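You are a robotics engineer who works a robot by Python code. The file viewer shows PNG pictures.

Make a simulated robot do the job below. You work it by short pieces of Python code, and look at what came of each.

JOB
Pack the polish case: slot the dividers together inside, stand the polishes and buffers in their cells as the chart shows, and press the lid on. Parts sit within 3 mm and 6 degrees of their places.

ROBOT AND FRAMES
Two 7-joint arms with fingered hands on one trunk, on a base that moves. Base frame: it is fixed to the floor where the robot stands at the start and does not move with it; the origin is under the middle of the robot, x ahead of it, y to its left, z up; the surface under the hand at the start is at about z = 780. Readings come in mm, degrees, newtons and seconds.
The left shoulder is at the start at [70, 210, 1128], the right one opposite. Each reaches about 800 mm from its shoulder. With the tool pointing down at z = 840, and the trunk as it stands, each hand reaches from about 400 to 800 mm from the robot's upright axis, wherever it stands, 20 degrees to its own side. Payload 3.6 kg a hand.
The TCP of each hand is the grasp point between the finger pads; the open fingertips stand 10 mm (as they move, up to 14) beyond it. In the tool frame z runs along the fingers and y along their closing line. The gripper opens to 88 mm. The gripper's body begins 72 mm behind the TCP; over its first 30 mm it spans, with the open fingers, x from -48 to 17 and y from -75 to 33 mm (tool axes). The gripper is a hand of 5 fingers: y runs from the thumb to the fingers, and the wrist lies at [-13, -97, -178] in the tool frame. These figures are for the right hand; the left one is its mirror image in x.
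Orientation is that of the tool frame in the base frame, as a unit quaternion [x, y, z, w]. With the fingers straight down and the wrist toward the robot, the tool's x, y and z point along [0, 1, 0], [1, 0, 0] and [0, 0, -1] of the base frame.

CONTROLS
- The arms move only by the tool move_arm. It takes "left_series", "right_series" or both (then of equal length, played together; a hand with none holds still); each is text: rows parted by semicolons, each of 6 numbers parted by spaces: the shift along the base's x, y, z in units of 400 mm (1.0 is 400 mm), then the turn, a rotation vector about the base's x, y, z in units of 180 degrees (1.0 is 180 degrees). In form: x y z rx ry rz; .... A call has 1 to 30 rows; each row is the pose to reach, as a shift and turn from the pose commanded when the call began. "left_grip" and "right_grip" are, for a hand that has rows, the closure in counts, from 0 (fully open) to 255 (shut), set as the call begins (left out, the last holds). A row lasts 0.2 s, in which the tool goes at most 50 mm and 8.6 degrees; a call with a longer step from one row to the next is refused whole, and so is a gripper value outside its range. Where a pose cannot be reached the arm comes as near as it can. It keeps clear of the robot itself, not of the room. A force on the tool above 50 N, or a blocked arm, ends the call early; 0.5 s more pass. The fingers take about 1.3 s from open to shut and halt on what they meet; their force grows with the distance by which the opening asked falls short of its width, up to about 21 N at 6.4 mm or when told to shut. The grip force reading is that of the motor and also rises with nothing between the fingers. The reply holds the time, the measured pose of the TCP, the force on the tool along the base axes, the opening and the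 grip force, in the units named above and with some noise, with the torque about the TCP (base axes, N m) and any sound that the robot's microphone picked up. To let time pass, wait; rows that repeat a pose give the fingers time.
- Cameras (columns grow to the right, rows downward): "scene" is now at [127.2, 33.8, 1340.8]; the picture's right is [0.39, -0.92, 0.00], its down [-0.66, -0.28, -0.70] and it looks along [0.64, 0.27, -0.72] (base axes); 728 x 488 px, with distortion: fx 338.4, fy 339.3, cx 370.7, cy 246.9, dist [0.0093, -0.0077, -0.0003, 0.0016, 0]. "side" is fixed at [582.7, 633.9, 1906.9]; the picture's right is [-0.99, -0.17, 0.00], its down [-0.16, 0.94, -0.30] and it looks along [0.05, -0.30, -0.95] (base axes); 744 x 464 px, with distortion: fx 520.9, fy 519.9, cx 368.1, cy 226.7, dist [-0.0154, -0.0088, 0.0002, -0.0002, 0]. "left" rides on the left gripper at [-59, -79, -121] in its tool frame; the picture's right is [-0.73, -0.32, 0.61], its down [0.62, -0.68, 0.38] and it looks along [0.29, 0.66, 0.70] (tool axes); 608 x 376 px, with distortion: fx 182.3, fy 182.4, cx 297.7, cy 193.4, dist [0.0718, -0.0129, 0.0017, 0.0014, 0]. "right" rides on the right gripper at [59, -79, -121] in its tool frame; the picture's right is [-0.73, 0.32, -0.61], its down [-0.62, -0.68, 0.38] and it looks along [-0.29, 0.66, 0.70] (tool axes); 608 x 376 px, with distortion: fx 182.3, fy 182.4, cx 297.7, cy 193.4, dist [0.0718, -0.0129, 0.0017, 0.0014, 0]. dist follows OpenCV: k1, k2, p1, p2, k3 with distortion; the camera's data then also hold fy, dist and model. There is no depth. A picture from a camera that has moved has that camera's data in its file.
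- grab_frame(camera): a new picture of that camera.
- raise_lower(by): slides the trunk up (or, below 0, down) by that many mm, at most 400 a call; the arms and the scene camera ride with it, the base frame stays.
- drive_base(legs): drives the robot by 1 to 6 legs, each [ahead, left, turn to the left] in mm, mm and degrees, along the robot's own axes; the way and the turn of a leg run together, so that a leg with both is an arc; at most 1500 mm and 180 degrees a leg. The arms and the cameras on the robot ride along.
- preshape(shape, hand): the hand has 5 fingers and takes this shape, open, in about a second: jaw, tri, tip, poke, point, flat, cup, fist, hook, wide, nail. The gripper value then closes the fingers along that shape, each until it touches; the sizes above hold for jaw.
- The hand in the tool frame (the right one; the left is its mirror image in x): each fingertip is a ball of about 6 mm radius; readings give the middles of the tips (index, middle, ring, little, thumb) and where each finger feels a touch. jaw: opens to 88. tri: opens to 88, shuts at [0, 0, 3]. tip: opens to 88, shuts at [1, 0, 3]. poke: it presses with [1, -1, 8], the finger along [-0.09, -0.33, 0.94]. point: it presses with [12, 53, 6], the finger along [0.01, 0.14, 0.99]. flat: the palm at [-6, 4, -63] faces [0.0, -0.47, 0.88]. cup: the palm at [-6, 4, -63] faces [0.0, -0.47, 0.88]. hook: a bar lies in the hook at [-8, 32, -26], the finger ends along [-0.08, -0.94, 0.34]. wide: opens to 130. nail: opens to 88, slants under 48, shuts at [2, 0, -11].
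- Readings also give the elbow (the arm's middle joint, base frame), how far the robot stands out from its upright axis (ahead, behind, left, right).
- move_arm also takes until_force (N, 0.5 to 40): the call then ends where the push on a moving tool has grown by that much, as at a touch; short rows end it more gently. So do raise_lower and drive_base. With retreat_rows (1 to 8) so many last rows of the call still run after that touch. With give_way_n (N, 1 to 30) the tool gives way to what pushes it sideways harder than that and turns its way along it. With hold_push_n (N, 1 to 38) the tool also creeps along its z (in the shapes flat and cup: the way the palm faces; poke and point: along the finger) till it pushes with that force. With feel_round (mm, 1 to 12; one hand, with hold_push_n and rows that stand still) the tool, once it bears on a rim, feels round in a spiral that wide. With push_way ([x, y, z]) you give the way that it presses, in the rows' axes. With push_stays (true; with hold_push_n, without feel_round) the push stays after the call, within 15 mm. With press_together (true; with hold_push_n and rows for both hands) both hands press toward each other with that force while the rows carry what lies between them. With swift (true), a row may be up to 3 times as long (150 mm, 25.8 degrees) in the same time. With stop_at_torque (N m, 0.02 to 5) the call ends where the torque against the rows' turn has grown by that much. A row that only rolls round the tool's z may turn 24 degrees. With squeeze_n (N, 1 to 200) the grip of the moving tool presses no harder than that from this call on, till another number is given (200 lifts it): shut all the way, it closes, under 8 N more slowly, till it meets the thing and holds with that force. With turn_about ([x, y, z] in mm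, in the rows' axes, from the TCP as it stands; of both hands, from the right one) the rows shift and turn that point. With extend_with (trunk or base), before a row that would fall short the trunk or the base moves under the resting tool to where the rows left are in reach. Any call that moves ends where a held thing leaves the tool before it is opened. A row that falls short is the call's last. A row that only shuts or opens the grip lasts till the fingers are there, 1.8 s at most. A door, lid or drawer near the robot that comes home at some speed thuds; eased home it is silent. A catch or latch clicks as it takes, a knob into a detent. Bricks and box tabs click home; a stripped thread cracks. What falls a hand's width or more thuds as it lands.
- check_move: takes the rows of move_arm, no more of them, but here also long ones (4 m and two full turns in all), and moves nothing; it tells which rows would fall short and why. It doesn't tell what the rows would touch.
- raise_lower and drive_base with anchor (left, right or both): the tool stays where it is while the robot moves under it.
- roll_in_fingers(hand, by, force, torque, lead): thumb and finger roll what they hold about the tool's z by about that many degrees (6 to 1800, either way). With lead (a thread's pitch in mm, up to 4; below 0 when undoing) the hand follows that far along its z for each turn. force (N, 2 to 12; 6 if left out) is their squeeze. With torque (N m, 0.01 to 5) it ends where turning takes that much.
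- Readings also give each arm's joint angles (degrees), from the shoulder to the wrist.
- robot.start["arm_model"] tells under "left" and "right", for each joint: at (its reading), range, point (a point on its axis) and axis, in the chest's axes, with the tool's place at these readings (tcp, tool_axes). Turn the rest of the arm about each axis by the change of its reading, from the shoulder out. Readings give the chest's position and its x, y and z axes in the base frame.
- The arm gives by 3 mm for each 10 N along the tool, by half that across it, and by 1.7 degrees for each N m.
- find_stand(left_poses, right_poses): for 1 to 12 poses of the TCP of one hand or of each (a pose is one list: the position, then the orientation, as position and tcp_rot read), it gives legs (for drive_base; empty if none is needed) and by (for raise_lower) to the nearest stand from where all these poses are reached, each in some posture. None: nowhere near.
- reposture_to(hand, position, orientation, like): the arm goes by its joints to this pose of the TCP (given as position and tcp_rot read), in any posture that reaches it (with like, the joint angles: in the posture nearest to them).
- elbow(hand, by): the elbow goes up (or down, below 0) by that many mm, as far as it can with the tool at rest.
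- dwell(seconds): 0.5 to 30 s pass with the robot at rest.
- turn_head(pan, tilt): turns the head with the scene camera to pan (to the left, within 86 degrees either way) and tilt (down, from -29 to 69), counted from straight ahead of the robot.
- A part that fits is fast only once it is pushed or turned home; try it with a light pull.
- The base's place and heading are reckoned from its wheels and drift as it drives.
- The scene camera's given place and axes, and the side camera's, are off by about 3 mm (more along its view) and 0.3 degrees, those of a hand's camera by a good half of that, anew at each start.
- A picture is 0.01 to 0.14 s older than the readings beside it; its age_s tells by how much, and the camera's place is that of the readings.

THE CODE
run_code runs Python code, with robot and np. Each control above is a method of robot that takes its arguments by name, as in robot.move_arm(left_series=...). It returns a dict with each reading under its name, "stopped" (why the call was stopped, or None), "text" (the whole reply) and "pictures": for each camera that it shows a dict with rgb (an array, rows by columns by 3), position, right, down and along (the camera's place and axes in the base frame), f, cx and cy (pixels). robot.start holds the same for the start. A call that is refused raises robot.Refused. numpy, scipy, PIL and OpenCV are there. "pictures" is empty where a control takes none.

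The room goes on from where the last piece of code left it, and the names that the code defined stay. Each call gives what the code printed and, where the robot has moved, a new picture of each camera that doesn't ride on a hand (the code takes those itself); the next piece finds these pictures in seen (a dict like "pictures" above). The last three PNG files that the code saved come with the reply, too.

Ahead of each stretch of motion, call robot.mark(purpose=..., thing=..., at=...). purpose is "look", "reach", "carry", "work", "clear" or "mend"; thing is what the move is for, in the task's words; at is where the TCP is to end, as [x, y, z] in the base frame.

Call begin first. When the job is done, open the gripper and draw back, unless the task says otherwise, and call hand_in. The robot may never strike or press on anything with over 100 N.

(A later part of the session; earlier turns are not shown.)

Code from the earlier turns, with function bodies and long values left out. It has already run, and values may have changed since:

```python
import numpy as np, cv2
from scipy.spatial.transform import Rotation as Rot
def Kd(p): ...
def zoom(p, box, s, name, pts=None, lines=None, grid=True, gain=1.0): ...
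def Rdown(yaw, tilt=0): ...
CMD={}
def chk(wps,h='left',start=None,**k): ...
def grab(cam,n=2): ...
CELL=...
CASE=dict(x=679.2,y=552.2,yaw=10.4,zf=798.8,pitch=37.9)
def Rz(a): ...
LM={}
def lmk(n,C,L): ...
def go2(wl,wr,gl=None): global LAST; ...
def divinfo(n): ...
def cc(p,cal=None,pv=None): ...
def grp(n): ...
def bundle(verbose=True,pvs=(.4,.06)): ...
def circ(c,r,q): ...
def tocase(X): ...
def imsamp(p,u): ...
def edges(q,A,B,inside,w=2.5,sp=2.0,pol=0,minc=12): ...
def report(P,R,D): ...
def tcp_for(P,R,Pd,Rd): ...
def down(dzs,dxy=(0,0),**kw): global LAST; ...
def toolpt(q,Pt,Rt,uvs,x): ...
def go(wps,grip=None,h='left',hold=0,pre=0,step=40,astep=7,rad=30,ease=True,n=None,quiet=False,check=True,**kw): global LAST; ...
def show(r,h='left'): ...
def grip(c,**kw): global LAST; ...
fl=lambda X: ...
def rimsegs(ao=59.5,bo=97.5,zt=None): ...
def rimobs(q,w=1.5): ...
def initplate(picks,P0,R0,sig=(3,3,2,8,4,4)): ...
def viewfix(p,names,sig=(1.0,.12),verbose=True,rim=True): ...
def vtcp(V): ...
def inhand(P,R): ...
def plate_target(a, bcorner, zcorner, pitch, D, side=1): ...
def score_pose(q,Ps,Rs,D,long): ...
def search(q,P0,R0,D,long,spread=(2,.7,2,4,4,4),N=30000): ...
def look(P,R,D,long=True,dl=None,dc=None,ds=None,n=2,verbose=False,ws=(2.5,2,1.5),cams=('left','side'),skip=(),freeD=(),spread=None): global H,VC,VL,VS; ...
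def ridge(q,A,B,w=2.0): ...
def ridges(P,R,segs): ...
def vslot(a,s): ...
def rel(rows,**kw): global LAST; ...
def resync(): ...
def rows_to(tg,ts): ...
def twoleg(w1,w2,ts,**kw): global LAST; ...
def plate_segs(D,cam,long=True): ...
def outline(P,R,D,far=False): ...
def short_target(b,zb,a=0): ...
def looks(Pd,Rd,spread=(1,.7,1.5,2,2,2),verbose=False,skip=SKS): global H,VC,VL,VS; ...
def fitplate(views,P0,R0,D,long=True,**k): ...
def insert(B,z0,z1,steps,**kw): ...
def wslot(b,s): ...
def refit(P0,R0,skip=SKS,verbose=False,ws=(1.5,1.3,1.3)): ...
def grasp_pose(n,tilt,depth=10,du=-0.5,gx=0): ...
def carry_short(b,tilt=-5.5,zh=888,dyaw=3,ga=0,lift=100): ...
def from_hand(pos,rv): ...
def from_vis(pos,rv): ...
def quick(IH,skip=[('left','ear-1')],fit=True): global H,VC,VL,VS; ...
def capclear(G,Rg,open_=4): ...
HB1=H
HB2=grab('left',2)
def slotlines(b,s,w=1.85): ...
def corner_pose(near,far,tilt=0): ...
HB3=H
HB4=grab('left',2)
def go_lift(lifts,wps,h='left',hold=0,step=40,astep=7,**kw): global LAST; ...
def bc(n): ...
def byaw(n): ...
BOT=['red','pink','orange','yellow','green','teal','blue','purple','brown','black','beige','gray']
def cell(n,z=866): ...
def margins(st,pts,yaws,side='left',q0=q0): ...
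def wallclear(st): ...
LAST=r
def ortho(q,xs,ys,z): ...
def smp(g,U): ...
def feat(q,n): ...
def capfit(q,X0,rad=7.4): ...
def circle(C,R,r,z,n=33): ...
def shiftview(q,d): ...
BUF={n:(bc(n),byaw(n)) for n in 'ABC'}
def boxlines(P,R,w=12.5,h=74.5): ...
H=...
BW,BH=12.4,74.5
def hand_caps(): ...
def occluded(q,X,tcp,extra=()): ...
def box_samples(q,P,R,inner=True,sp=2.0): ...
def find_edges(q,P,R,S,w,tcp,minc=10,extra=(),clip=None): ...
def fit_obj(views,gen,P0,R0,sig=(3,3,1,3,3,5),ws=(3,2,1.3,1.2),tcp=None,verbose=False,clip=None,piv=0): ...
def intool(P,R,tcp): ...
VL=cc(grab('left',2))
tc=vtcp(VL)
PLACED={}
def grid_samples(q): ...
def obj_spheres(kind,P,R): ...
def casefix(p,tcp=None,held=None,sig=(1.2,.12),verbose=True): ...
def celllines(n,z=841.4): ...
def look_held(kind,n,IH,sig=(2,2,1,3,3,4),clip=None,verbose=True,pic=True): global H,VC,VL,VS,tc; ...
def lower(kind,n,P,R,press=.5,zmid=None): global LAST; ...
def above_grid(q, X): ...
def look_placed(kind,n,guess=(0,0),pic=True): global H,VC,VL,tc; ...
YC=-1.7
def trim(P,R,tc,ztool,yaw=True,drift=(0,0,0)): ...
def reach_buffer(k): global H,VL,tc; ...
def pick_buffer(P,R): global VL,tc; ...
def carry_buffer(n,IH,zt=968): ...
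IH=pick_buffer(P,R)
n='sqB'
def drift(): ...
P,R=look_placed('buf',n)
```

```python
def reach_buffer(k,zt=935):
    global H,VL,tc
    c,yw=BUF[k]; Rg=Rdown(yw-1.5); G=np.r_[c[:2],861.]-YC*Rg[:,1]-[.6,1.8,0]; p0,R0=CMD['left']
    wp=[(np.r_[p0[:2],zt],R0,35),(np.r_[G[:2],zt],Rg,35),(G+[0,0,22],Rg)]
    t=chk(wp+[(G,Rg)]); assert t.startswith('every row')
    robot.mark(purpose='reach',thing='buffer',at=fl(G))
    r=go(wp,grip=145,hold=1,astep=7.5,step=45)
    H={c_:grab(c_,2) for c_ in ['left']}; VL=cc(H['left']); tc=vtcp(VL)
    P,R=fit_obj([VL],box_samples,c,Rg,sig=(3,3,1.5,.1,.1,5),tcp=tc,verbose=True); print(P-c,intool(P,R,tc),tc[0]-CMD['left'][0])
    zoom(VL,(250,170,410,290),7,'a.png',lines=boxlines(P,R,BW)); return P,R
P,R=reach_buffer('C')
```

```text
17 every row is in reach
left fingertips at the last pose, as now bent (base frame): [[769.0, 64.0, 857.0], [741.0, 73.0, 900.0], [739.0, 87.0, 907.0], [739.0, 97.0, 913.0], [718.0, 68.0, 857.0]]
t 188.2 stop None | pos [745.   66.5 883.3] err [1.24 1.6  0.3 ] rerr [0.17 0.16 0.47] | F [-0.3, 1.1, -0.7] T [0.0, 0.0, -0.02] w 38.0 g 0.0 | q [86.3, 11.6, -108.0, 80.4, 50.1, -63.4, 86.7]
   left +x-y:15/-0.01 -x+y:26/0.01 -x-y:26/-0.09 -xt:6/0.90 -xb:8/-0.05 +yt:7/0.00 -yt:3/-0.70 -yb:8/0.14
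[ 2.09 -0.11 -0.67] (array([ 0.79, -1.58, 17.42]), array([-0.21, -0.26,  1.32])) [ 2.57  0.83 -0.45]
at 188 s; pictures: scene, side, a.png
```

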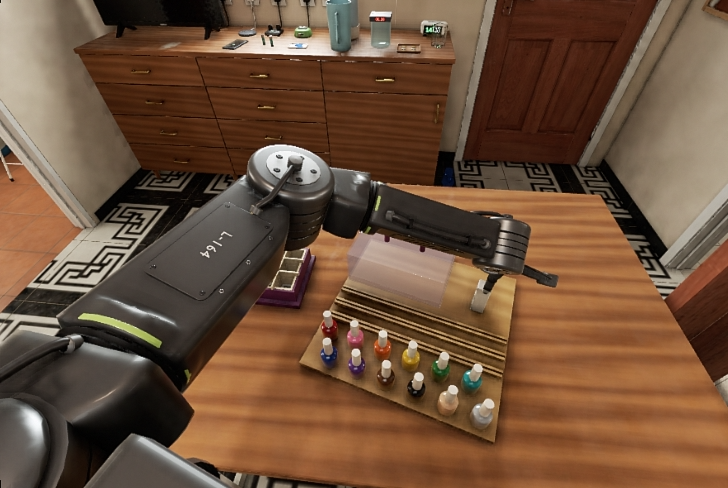

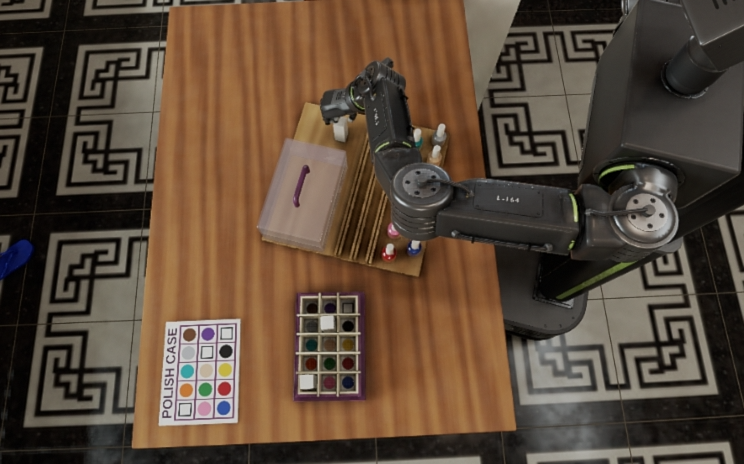

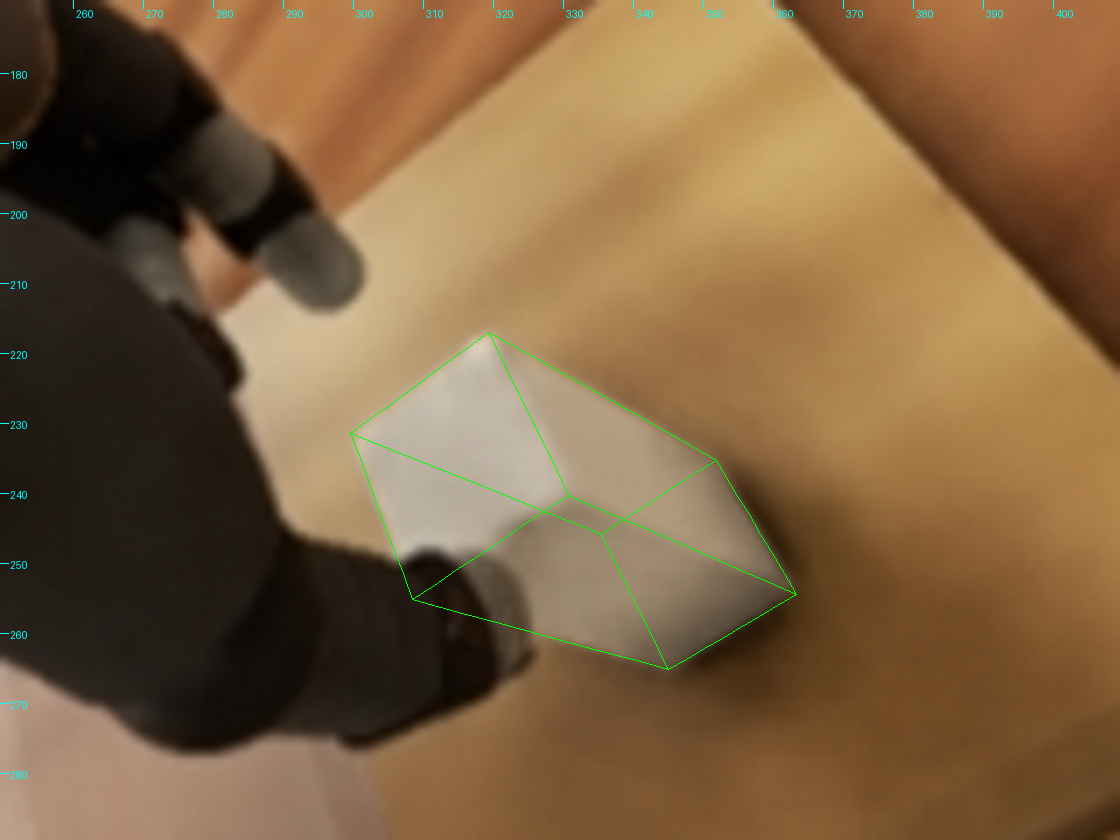

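```python
IH=pick_buffer(P,R); n='sqA'
P,R=carry_buffer(n,IH,zt=965)
# cross-check the two standing buffers with the fixed camera
S=grab('side',3); VS=cc(S)
VS=casefix(S,tcp=tc,sig=(.5,.03))
for k in ('sqB','sqC'):
    Pk,Rk=fit_obj([VS],lambda q,P,R:[s for s in box_samples(q,P,R,sp=.5) if s[4].endswith('t')],PLACED[k][1],PLACED[k][2],sig=(2,2,.2,.1,.1,6),tcp=tc,ws=(1.5,1.2,1.2),verbose=True)
    i,j=CELL[k]; print(k,(tocase(Pk)[0]-[j*38,i*38,0]).round(2),np.degrees(np.arctan2(Rk[1,1],Rk[0,1]))-CASE['yaw'])
```

```text
t 191.0 stop None | pos [743.6  67.6 859.9] err [-0.28  1.43 -0.68] rerr [0.35 0.47 0.17] | F [0.11, 0.2, -0.04] T [-0.03, 0.01, 0.04] w 21.8 g 5.3 | q [83.5, 11.1, -109.6, 78.2, 47.8, -60.1, 86.4]
    left_touch [[0.4, 12.3, 3.0], None, None, None, [-0.3, -12.8, 3.4]]
    tips [[-0.2, 17.0, 3.4], [7.1, -3.0, -44.7], [21.4, -5.6, -51.7], [29.7, -7.6, -55.5], [0.1, -17.3, 2.4]]
(array([-0.46,  0.47, -5.4 ]), array([ 1.35, -0.58,  1.05]))
t 195.3 stop None | pos [654.5 467.6 914.2] err [ 0.95  0.14 -1.8 ] rerr [0.05 0.25 0.08] | F [0.01, 0.02, -0.33] T [0.0, -0.03, 0.0] w 23.0 g 5.2 | q [91.9, 82.6, -111.2, 119.5, 43.7, -56.3, 72.1]
    left_touch [[0.1, 12.8, 3.1], None, None, None, [0.3, -12.5, 1.9]]
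[[-0.2, 17.0, 3.4], [7.0, -1.7, -46.9], [21.0, -4.6, -53.4], [30.9, -5.6, -57.6], [0.1, -17.3, 2.4]]
left rim 89 grid 41 pv [ 0.8   0.62  0.7   0.07 -0.03 -0.03] mad 0.1 grid med -0.1
   left +x-y:13/-0.09 -x+y:26/-0.10 -x-y:32/0.00 -xt:6/-0.46 -xb:9/-0.11 +yt:6/0.20 -yt:1/-1.08 -yb:9/0.20
top [  0.43  -0.03 920.73] bottom [ -1.69  -0.71 846.27] yaw -0.13 | in tool [-0.6   0.61 -5.56] [ 1.5  -0.72  1.83] | tcp-cmd [ 1.04  0.78 -0.82]
side rim 82 grid 0 pv [-0.03  0.08  0.05  0.    0.    0.  ] mad 0.1 grid med None
   side +xt:12/0.37 -xt:15/-0.09 +yt:15/-0.47 -yt:15/0.51
sqB [  0.22   0.96 871.85] 1.1973395980137216
   side +xt:16/0.51 -xt:16/-0.23 +yt:14/-0.11 -yt:16/0.09
sqC [ -0.06  -0.78 871.87] 1.7212860215993295
at 195 s; pictures: scene, side, a.png, b.png
```

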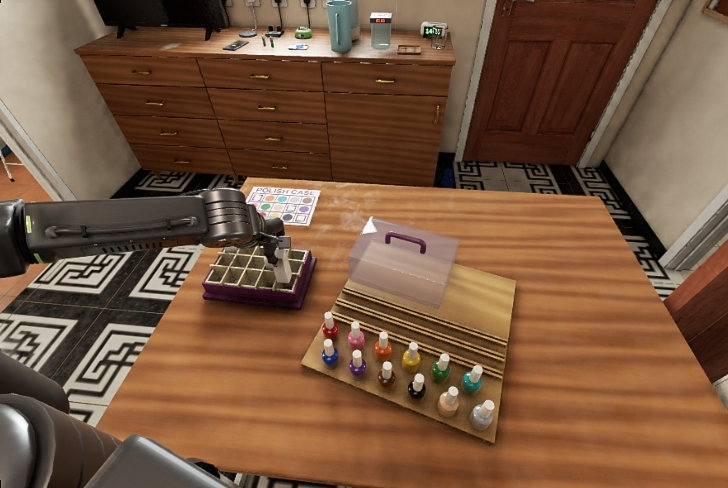

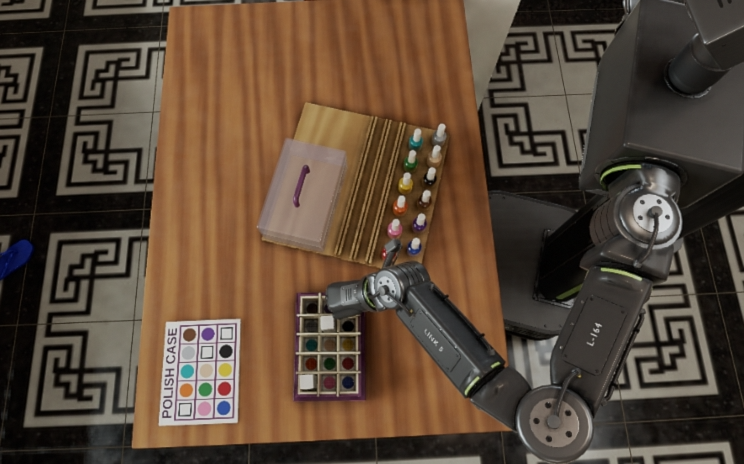

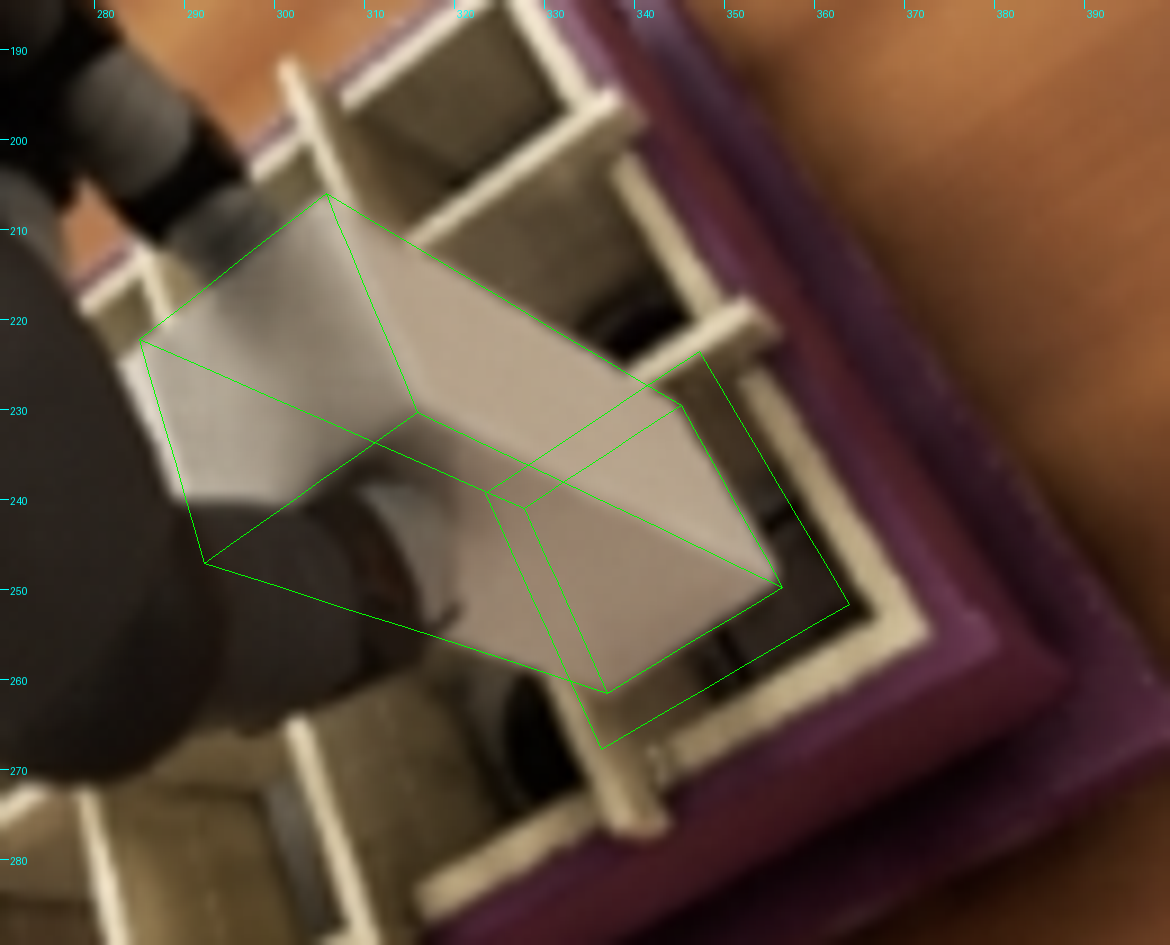

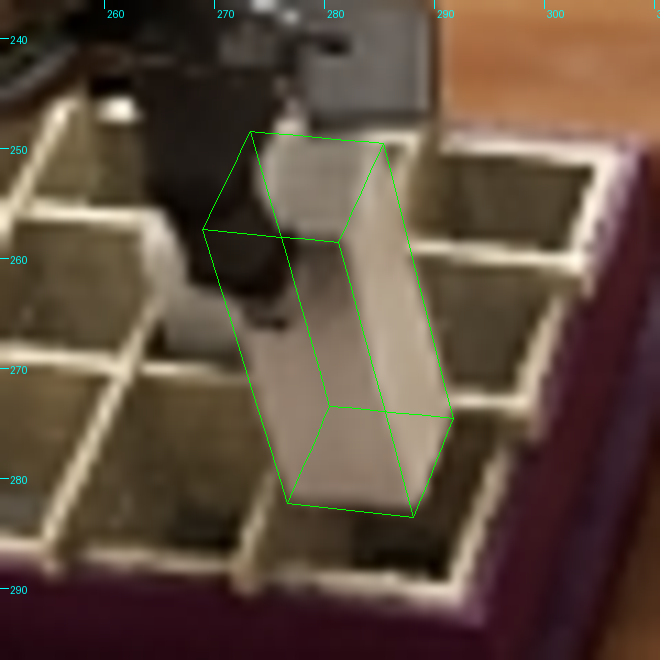

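```python
r=lower('buf',n,P+drift(),Rz(1.2)@R,press=.4)
robot.mark(purpose='clear',thing='buffer',at=fl(CMD['left'][0]))
r=grip(165)
P,R=look_placed('buf',n); print(tc[0]-CMD['left'][0])
```

```text
t 197.1 stop None | pos [653.5 469.5 865.2] err [ 0.35  1.4  -0.92] rerr [0.19 0.38 0.11] | F [-0.5, 0.2, 0.2] T [0.01, 0.02, 0.03] w 23.0 g 4.8 | q [87.1, 79.1, -116.7, 115.9, 32.3, -50.0, 81.2]
    left_touch [[0.3, 12.7, 3.2], None, None, None, [-0.4, -12.8, 2.4]]
t 198.5 stop None | pos [653.5 469.  865.5] err [ 0.35  0.9  -0.62] rerr [0.1  0.45 0.19] | F [-0.04, -0.29, -0.14] T [0.01, -0.01, 0.01] w 31.6 g 0.1 | q [87.1, 79.1, -116.7, 115.9, 32.4, -50.1, 81.1]
    tips [[-0.3, 22.7, 3.2], [8.0, -3.9, -39.7], [21.2, -5.3, -49.6], [31.2, -6.8, -54.3], [0.2, -22.3, 2.4]]
left rim 79 grid 23 pv [-0.48 -0.4   0.09  0.05  0.02 -0.04] mad 0.09 grid med -0.0
   left -x+y:15/-0.00 -x-y:15/0.16 -xt:6/-0.76 +yt:7/0.30 -yt:2/0.01
sqA top [ -1.08   0.18 871.8 ] yaw -0.62
[ 1.11  0.22 -0.76]
at 199 s; pictures: scene, side, a.png
```

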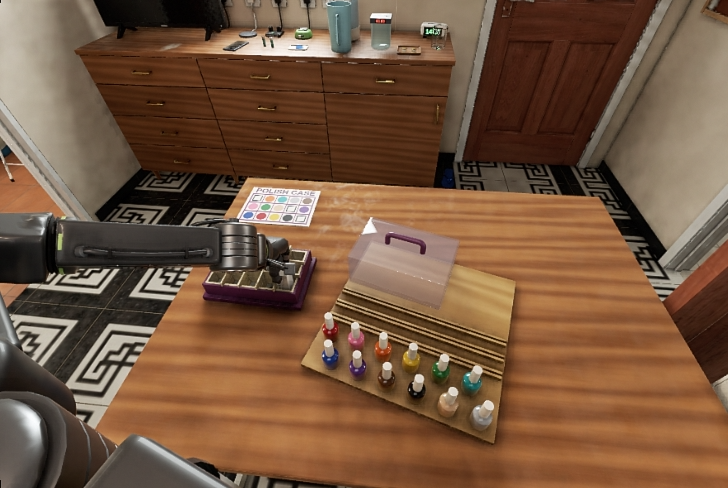

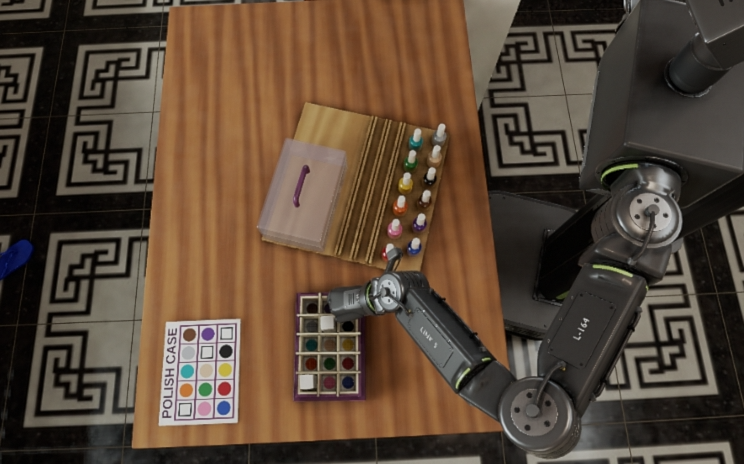

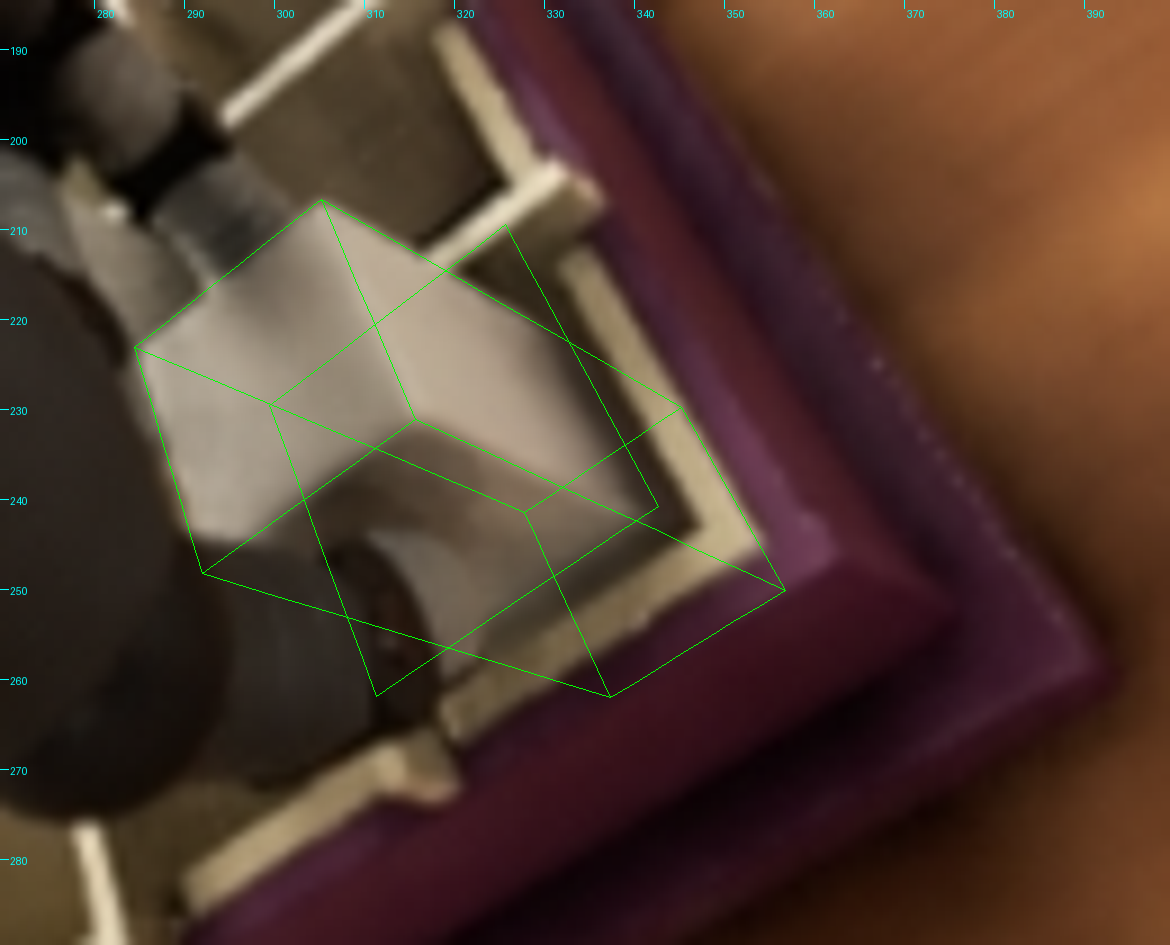

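```python
BP=dict(r0=7.3,r1=8.3,z1=33.,rb=15.3,zs=44.,fs=7.,fb=2.5,H=76.)
BOTH=76.
def bot_profile(B_=None):
    b=B_ or BP; out=[]
    for ph in np.radians(np.linspace(-80,-2,40)): out.append((b['r0']-1+np.cos(ph),1+np.sin(ph),ph,'top'))
    for z in np.arange(2,b['z1']-1,1.6): out.append((b['r0']+(b['r1']-b['r0'])*z/b['z1'],z,-.03,'cap'))
    for ph in np.radians(np.linspace(-80,0,40)): out.append((b['rb']-b['fs']+b['fs']*np.cos(ph),b['zs']+b['fs']*np.sin(ph),ph,'sh'))
    for z in np.arange(b['zs']+1,b['H']-b['fb'],1.6): out.append((b['rb'],z,0,'body'))
    for ph in np.radians(np.linspace(0,80,120)): out.append((b['rb']-b['fb']+b['fb']*np.cos(ph),b['H']-b['fb']+b['fb']*np.sin(ph),ph,'bot'))
    return out
def bot_samples(q,P,R,B_=None,parts=('top','cap','neck','sh','body','bot')):
    b=B_ or BP; pr=bot_profile(b); c=R.T@(q['position']-P); rho=np.hypot(c[0],c[1]); th=np.arctan2(c[1],c[0]); out=[]
    zz=np.array([p[1] for p in pr]); rr=np.array([p[0] for p in pr]); mm=np.linalg.norm(c)/q['f']
    def vis(X):
        d=(c-X)/np.linalg.norm(c-X); Y=X+d*np.arange(2,80,2.)[:,None]
        return not np.any((np.hypot(Y[:,0],Y[:,1])<np.interp(Y[:,2],zz,rr)+(.8 if X[2]>b['z1']+1 else -.4)*(Y[:,2]<b['z1'])-.5*(Y[:,2]>=b['z1']))&(Y[:,2]>0)&(Y[:,2]<b['H']))
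    def add(X,nrm,nm):
        if nm in parts and vis(X):
            t=np.cross(nrm,c-X); out.append((X,t/np.linalg.norm(t),nrm,0,nm))
    # arcs: sample by azimuth; straight parts: by height
    for nm,(rc,zc,f) in {'top':(b['r0']-1,1,1.),'sh':(b['rb']-b['fs'],b['zs'],b['fs']),'bot':(b['rb']-b['fb'],b['H']-b['fb'],b['fb'])}.items():
        for dt in np.arange(-np.pi,np.pi,1.7*mm/(rc+f)):
            ph=np.arctan((rho*np.cos(dt)-rc-f)/(zc-c[2]))
            if (ph>0)!=(nm=='bot'): continue
            e=np.array([np.cos(th+dt),np.sin(th+dt),0]); add(e*(rc+f*np.cos(ph))+[0,0,zc+f*np.sin(ph)],e*np.cos(ph)+[0,0,np.sin(ph)],nm)
    for r_,z,ph,nm in pr:
        if nm in('cap','body') and (q['cam']=='left' or int(z/1.6)%2):
            k=(r_+np.tan(ph)*(z-c[2]))/rho
            if abs(k)<1:
                for s in(-1,1):
                    a_=th+s*np.arccos(k); e=np.array([np.cos(a_),np.sin(a_),0]); add(e*r_+[0,0,z],e*np.cos(ph)+[0,0,np.sin(ph)],nm)
    if 'neck' in parts:
        for dt in np.arange(-1.2,1.21,1.5*mm/b['r1']):
            e=np.array([np.cos(th+dt),np.sin(th+dt),0]); out.append((e*b['r1']+[0,0,b['z1']],np.array([-e[1],e[0],0]),e+[0,0,1.],1,'neck'))
    return out
def botlines(q,P,R):
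    S=bot_samples(q,P,R); return [[P+R@(s[0]-s[1]*.35),P+R@(s[0]+s[1]*.35)] for s in S]
far=(np.array([0,0,5000.]),np.eye(3))
sets=[(HB3['left'],['pink','orange','red']),(HB4,['pink','orange']),(HB1['left'],['green','teal','yellow']),(HB2,['green','teal'])]
views=[]
for p,ns in sets:
    q=cc(p); q=shiftview(q,-np.mean([capfit(q,capfit(q,LM[n]+[-1,-1,0])[0])[0]-LM[n] for n in ns],0)); views.append((q,ns))
R0=Rdown(0)
for it in range(3):
    for q,ns in views:
        for n in ns:
            P,R=fit_obj([q],bot_samples,LM[n],R0,sig=(1,1,.3,.05,.05,.1),ws=(1.5,1.2),tcp=far,verbose=it==0)
    break
q=views[0][0]; zoom(q,(220,225,430,350),6,'a.png',lines=sum([botlines(q,LM[n],R0) for n in views[0][1]],[]),gain=1.4)
```

```text
left top:19/-0.18 sh:23/-0.08 bot:34/0.24 cap:35/-0.17 body:36/-0.28 neck:18/-0.77
   left top:25/-0.10 sh:32/-0.10 bot:37/0.12 cap:38/-0.10 body:36/-0.39 neck:22/-0.24
   left top:16/-0.06 sh:8/0.22 bot:7/-0.02 cap:38/-0.10 body:17/0.39 neck:4/-1.01
   left top:20/0.04 sh:26/0.17 bot:39/0.17 cap:30/0.01 body:36/-0.31 neck:4/-0.98
   left top:30/-0.07 sh:40/-0.10 bot:45/0.11 cap:38/0.00 body:36/-0.35 neck:27/-0.52
   left top:20/-0.04 sh:19/-0.00 bot:24/0.66 cap:38/0.10 body:31/-0.14 neck:18/-0.55
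   left top:25/0.05 sh:32/-0.09 bot:38/0.28 cap:38/-0.08 body:36/-0.22 neck:19/-0.21
   left top:16/-0.10 sh:15/0.08 bot:14/0.67 cap:38/0.00 body:26/-0.08 neck:10/-0.29
   left top:21/-0.02 sh:26/-0.02 bot:22/0.16 cap:31/0.12 body:36/-0.30 neck:6/-0.77
   left top:29/-0.09 sh:37/-0.11 bot:44/0.18 cap:38/-0.09 body:36/-0.35 neck:24/-0.46
at 199 s; pictures: a.png
```

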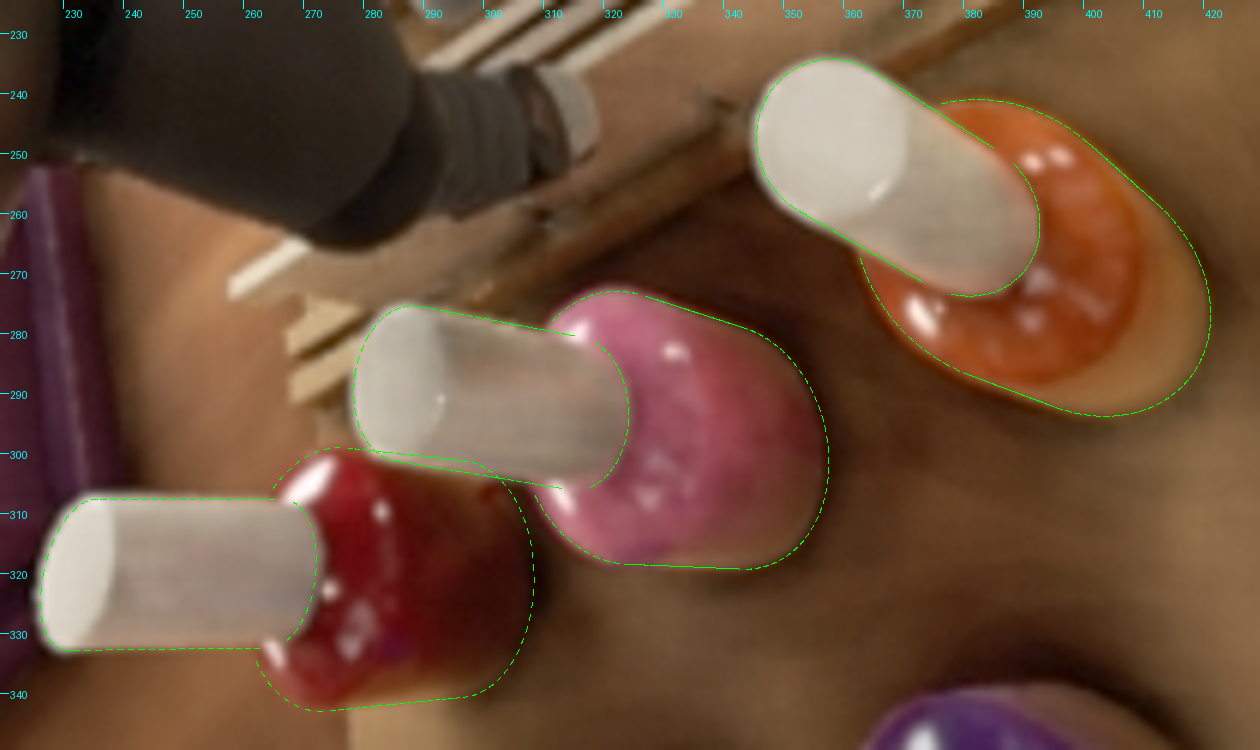

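```python
BP.update(rb=15.5,fb=3.7,z1=33.8,r0=7.35)
NEAR=['blue','purple','brown','black','beige','gray']; YC=-1.0; ZG=862.8
def tray_spheres(skip): return [s for m in BOT if m not in PLACED and m!=skip for s in obj_spheres('bot',LM[m],Rdown(0))]
def look_tray(n,pic=True):
    global VL,tc
    VL=cc(grab('left',2)); tc=vtcp(VL)
    P0=LM[n]+(tc[0]-CMD['left'][0]-[1,.8,-.7])
    P,R=fit_obj([VL],bot_samples,P0,CMD['left'][1],sig=(3,3,1,.1,.1,.1),tcp=tc,verbose=True,ws=(3,2,1.3))
    print(n,'in tool',*intool(P,R,tc),'| true tcp-cmd',tc[0]+LM[n]-P-CMD['left'][0])
    if pic: zoom(VL,(260,180,400,290),8,'a.png',lines=botlines(VL,P,R),gain=1.2)
    return P,R
def reach_bottle(n,hover=20,zt=915,err=(1,.8,-.5)):
    Rg=Rdown(-60 if n in NEAR else -48); G=np.r_[LM[n][:2],ZG]-YC*Rg[:,1]-np.array(err); p0,R0=CMD['left']
    wp=[(np.r_[p0[:2],zt+5],R0,25),(np.r_[G[:2],zt+10],Rg,25),(G+[0,0,hover],Rg)]
    t=chk(wp+([(G,Rg)] if hover else [])); assert t.startswith('every row')
    robot.mark(purpose='reach',thing=n+' polish',at=fl(G))
    r=go(wp,grip=188,hold=1 if hover else 0,astep=7.5,step=42); return G,Rg
n='brown'; G,Rg=reach_bottle(n); print(LAST['left_fingertips'])
P,R=look_tray(n)
```

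```text
15 every row is in reach
left fingertips at the last pose, as now bent (base frame): [[538.0, 187.0, 860.0], [532.0, 214.0, 903.0], [543.0, 221.0, 913.0], [551.0, 227.0, 917.0], [516.0, 225.0, 861.0]]
t 201.8 stop None | pos [527.5 205.6 883. ] err [ 0.42  0.63 -0.3 ] rerr [0.55 0.15 0.38] | F [-0.5, 0.1, -0.2] T [0.0, 0.0, -0.01] w 24.2 g 0.0 | q [82.4, 57.6, -114.6, 133.7, 39.6, -40.5, 41.7]
[[-1.3, 17.8, 3.3], [8.0, -3.7, -38.7], [20.4, -5.8, -45.5], [30.7, -7.4, -52.2], [-0.9, -17.7, 2.4]]
   left top:7/-0.15 sh:15/0.02 bot:7/0.39 cap:26/-0.00 body:32/0.09 neck:15/-0.05
brown in tool [-0.13 -2.25 15.28] [-0.41 -0.29  0.41] | true tcp-cmd [ 1.73 -0.35 -0.73]
at 202 s; pictures: scene, side, a.png
```

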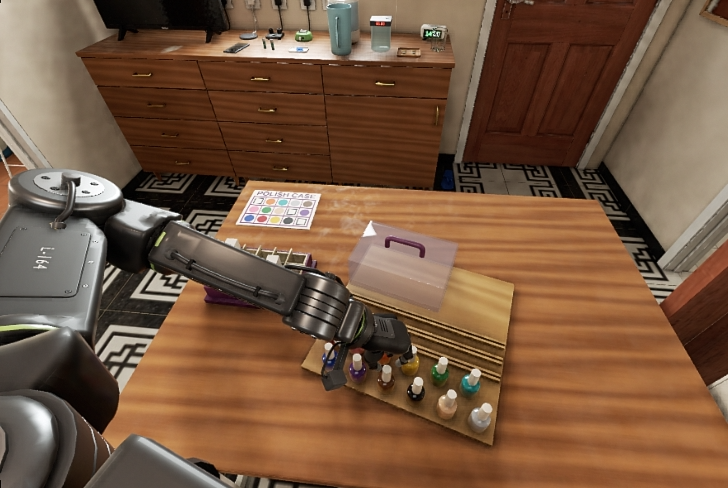

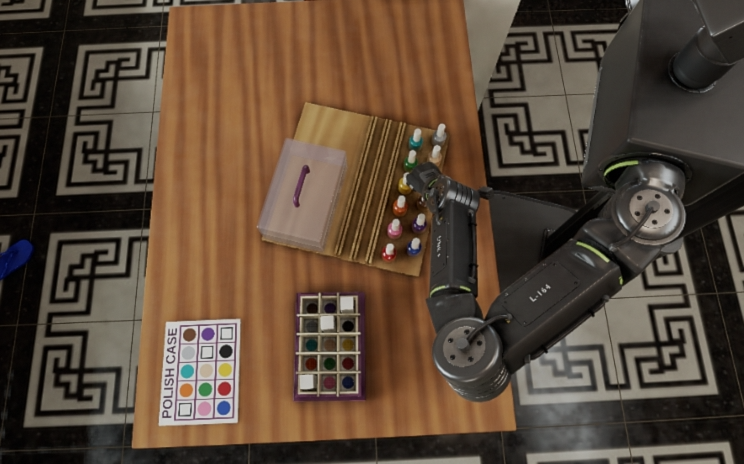

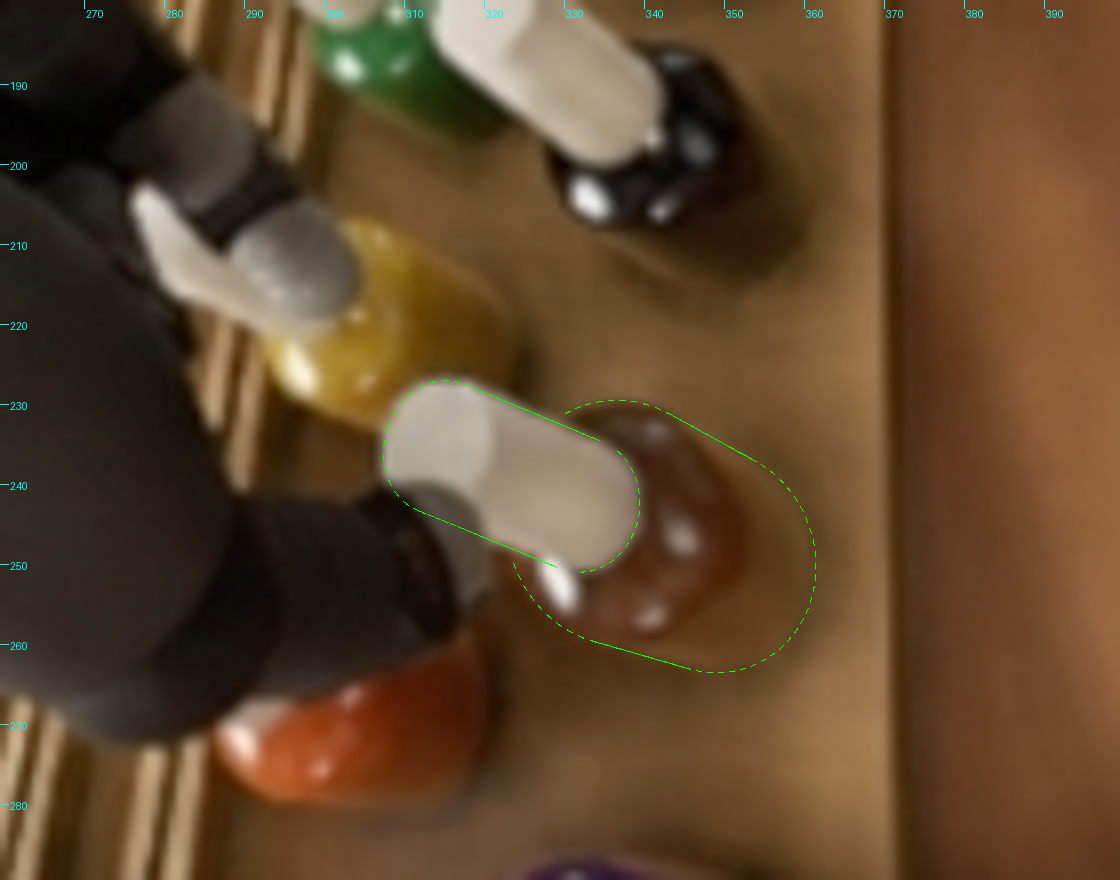

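```python
G,Rg=trim(P,R,tc,-4.5,yaw=False); print(G)
r=go([(G,Rg)],n=4)
VL0=cc(grab('left',2)); tc=vtcp(VL0)
P,R=fit_obj([VL0],bot_samples,tc[0]+tc[1]@[0,YC,-4.5],tc[1],sig=(3,3,1,.3,.3,.1),tcp=tc,verbose=True); print('before',intool(P,R,tc))
r=grip(255,squeeze_n=7)
VL=cc(grab('left',2)); tc=vtcp(VL)
P,R=fit_obj([VL],bot_samples,tc[0]+tc[1]@[0,YC,-4.5],tc[1],sig=(3,3,.5,2,2,.1),tcp=tc,verbose=True); print('after',intool(P,R,tc))
t=np.array(r['left_fingertips'])
zoom(VL,(270,190,390,280),10,'a.png',lines=botlines(VL,P,R),pts=tc[0]+t[[0,4]]@tc[1].T,gain=1.3)
```

```text
[526.36 206.13 863.53]
t 203.1 stop None | pos [527.5 206.6 863.8] err [1.14 0.47 0.27] rerr [0.44 0.12 0.49] | F [0.0, 0.9, 0.1] T [0.01, -0.03, -0.01] w 24.2 g 0.0 | q [78.9, 57.0, -114.6, 131.7, 35.8, -39.3, 42.6]
   left top:5/0.01 sh:11/0.30 bot:14/-0.05 cap:20/-0.09 body:31/0.10 neck:14/0.10
before (array([ 0.33, -1.1 , -3.92]), array([-0.14, -0.22, -0.  ]))
t 204.3 stop None | pos [527.6 206.8 863.8] err [1.24 0.67 0.27] rerr [0.44 0.12 0.49] | F [-0.17, -0.29, 0.17] T [0.02, -0.04, -0.01] w 11.5 g 6.9 | q [78.9, 57.0, -114.6, 131.7, 35.8, -39.3, 42.6]
    left_touch [[-0.7, 6.2, 3.2], None, None, None, [1.5, -8.6, 1.2]]
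    tips [[-0.5, 10.1, 3.2], [8.3, -3.5, -41.5], [21.2, -5.4, -48.4], [29.3, -7.2, -54.3], [0.7, -13.3, 1.8]]
   left top:3/-0.02 sh:13/0.30 bot:16/0.16 cap:20/0.01 body:32/0.09 neck:16/0.01
after (array([ 0.49, -2.18, -4.23]), array([-0.48, -0.88, -0.  ]))
at 204 s; pictures: scene, side, a.png
```

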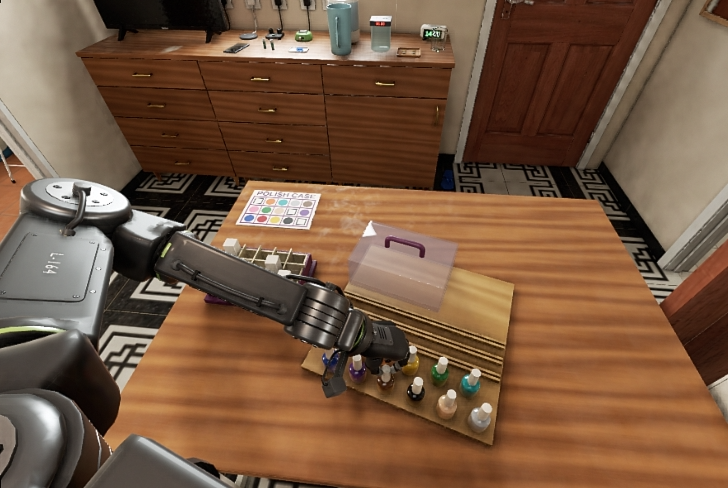

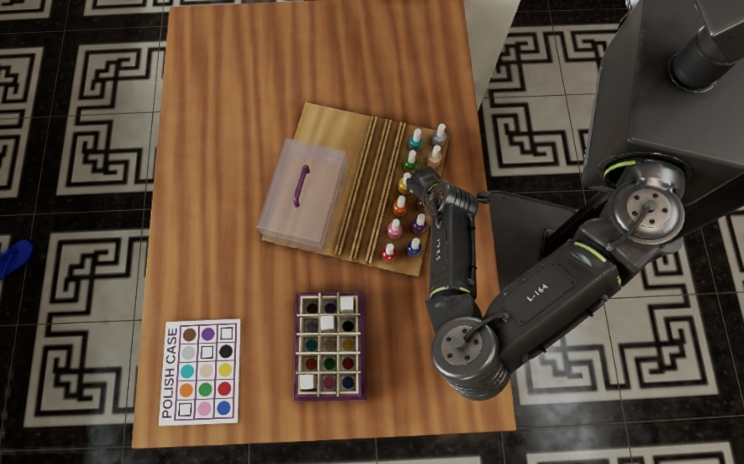

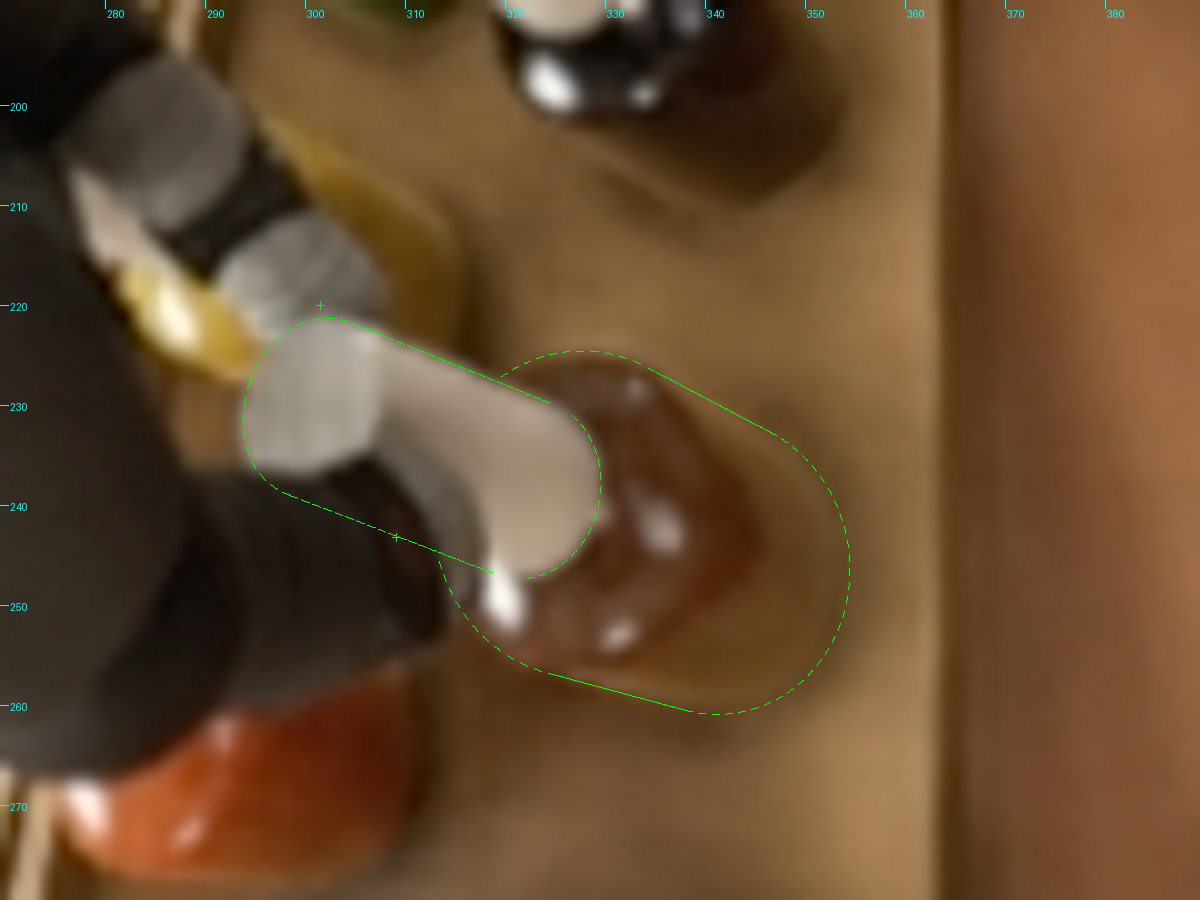

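```python
def carry_bottle(n,IH,z0=965,z1=968,yaw=-35):
    p0,R0=CMD['left']; Rh=Rdown(yaw); Ri=Rot.from_rotvec(np.radians(IH[1])).as_matrix()
    T=cell(n,846.5)-Rh@(np.array(IH[0])+Ri@[0,0,BOTH])-[.9,.8,-.6]
    robot.mark(purpose='carry',thing=n+' polish',at=fl(cell(n,869)))
    r=go_lift([4],[(np.r_[p0[:2],z0],R0,22),(np.r_[T[:2],z1],Rh,22),(T,Rh)],hold=2,step=38); print(r['left_fingertips'],r['left_touch'])
    return look_held('bot',n,IH,sig=(1.5,1.5,.7,3,3,.1))
IH=intool(P,R,tc)
P,R=carry_bottle(n,IH)
```

```text
t 208.1 stop None | pos [731.  481.6 919.2] err [0.58 1.38 0.34] rerr [0.31 0.16 0.18] | F [0.31, 0.02, -0.47] T [-0.02, 0.0, 0.01] w 9.6 g 6.4 | q [88.2, 71.7, -108.1, 85.4, 107.2, -35.5, -26.1]
    left_touch [[-0.6, 5.9, 3.8], None, None, None, [0.2, -7.7, 1.9]]
[[-0.6, 10.1, 3.5], [7.0, -1.4, -48.9], [21.1, -3.0, -55.5], [30.3, -3.7, -58.4], [0.4, -11.9, 2.2]] [[-0.6, 5.9, 3.8], None, None, None, [0.2, -7.7, 1.9]]
left rim 114 grid 76 pv [-1.04 -1.67  0.56 -0.08  0.07 -0.04] mad 0.11 grid med 0.1
   left top:3/0.19 sh:13/0.19 bot:31/-0.06 cap:21/-0.01 body:35/-0.19 neck:16/0.06
top [  1.12  -0.2  922.76] bottom [ -1.59   1.47 846.83] yaw -45.29 | in tool [ 0.34 -1.58 -4.34] [ 2.02 -0.71  0.02] | tcp-cmd [ 1.47 -0.02 -0.44]
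at 208 s; pictures: scene, side, a.png, b.png
```

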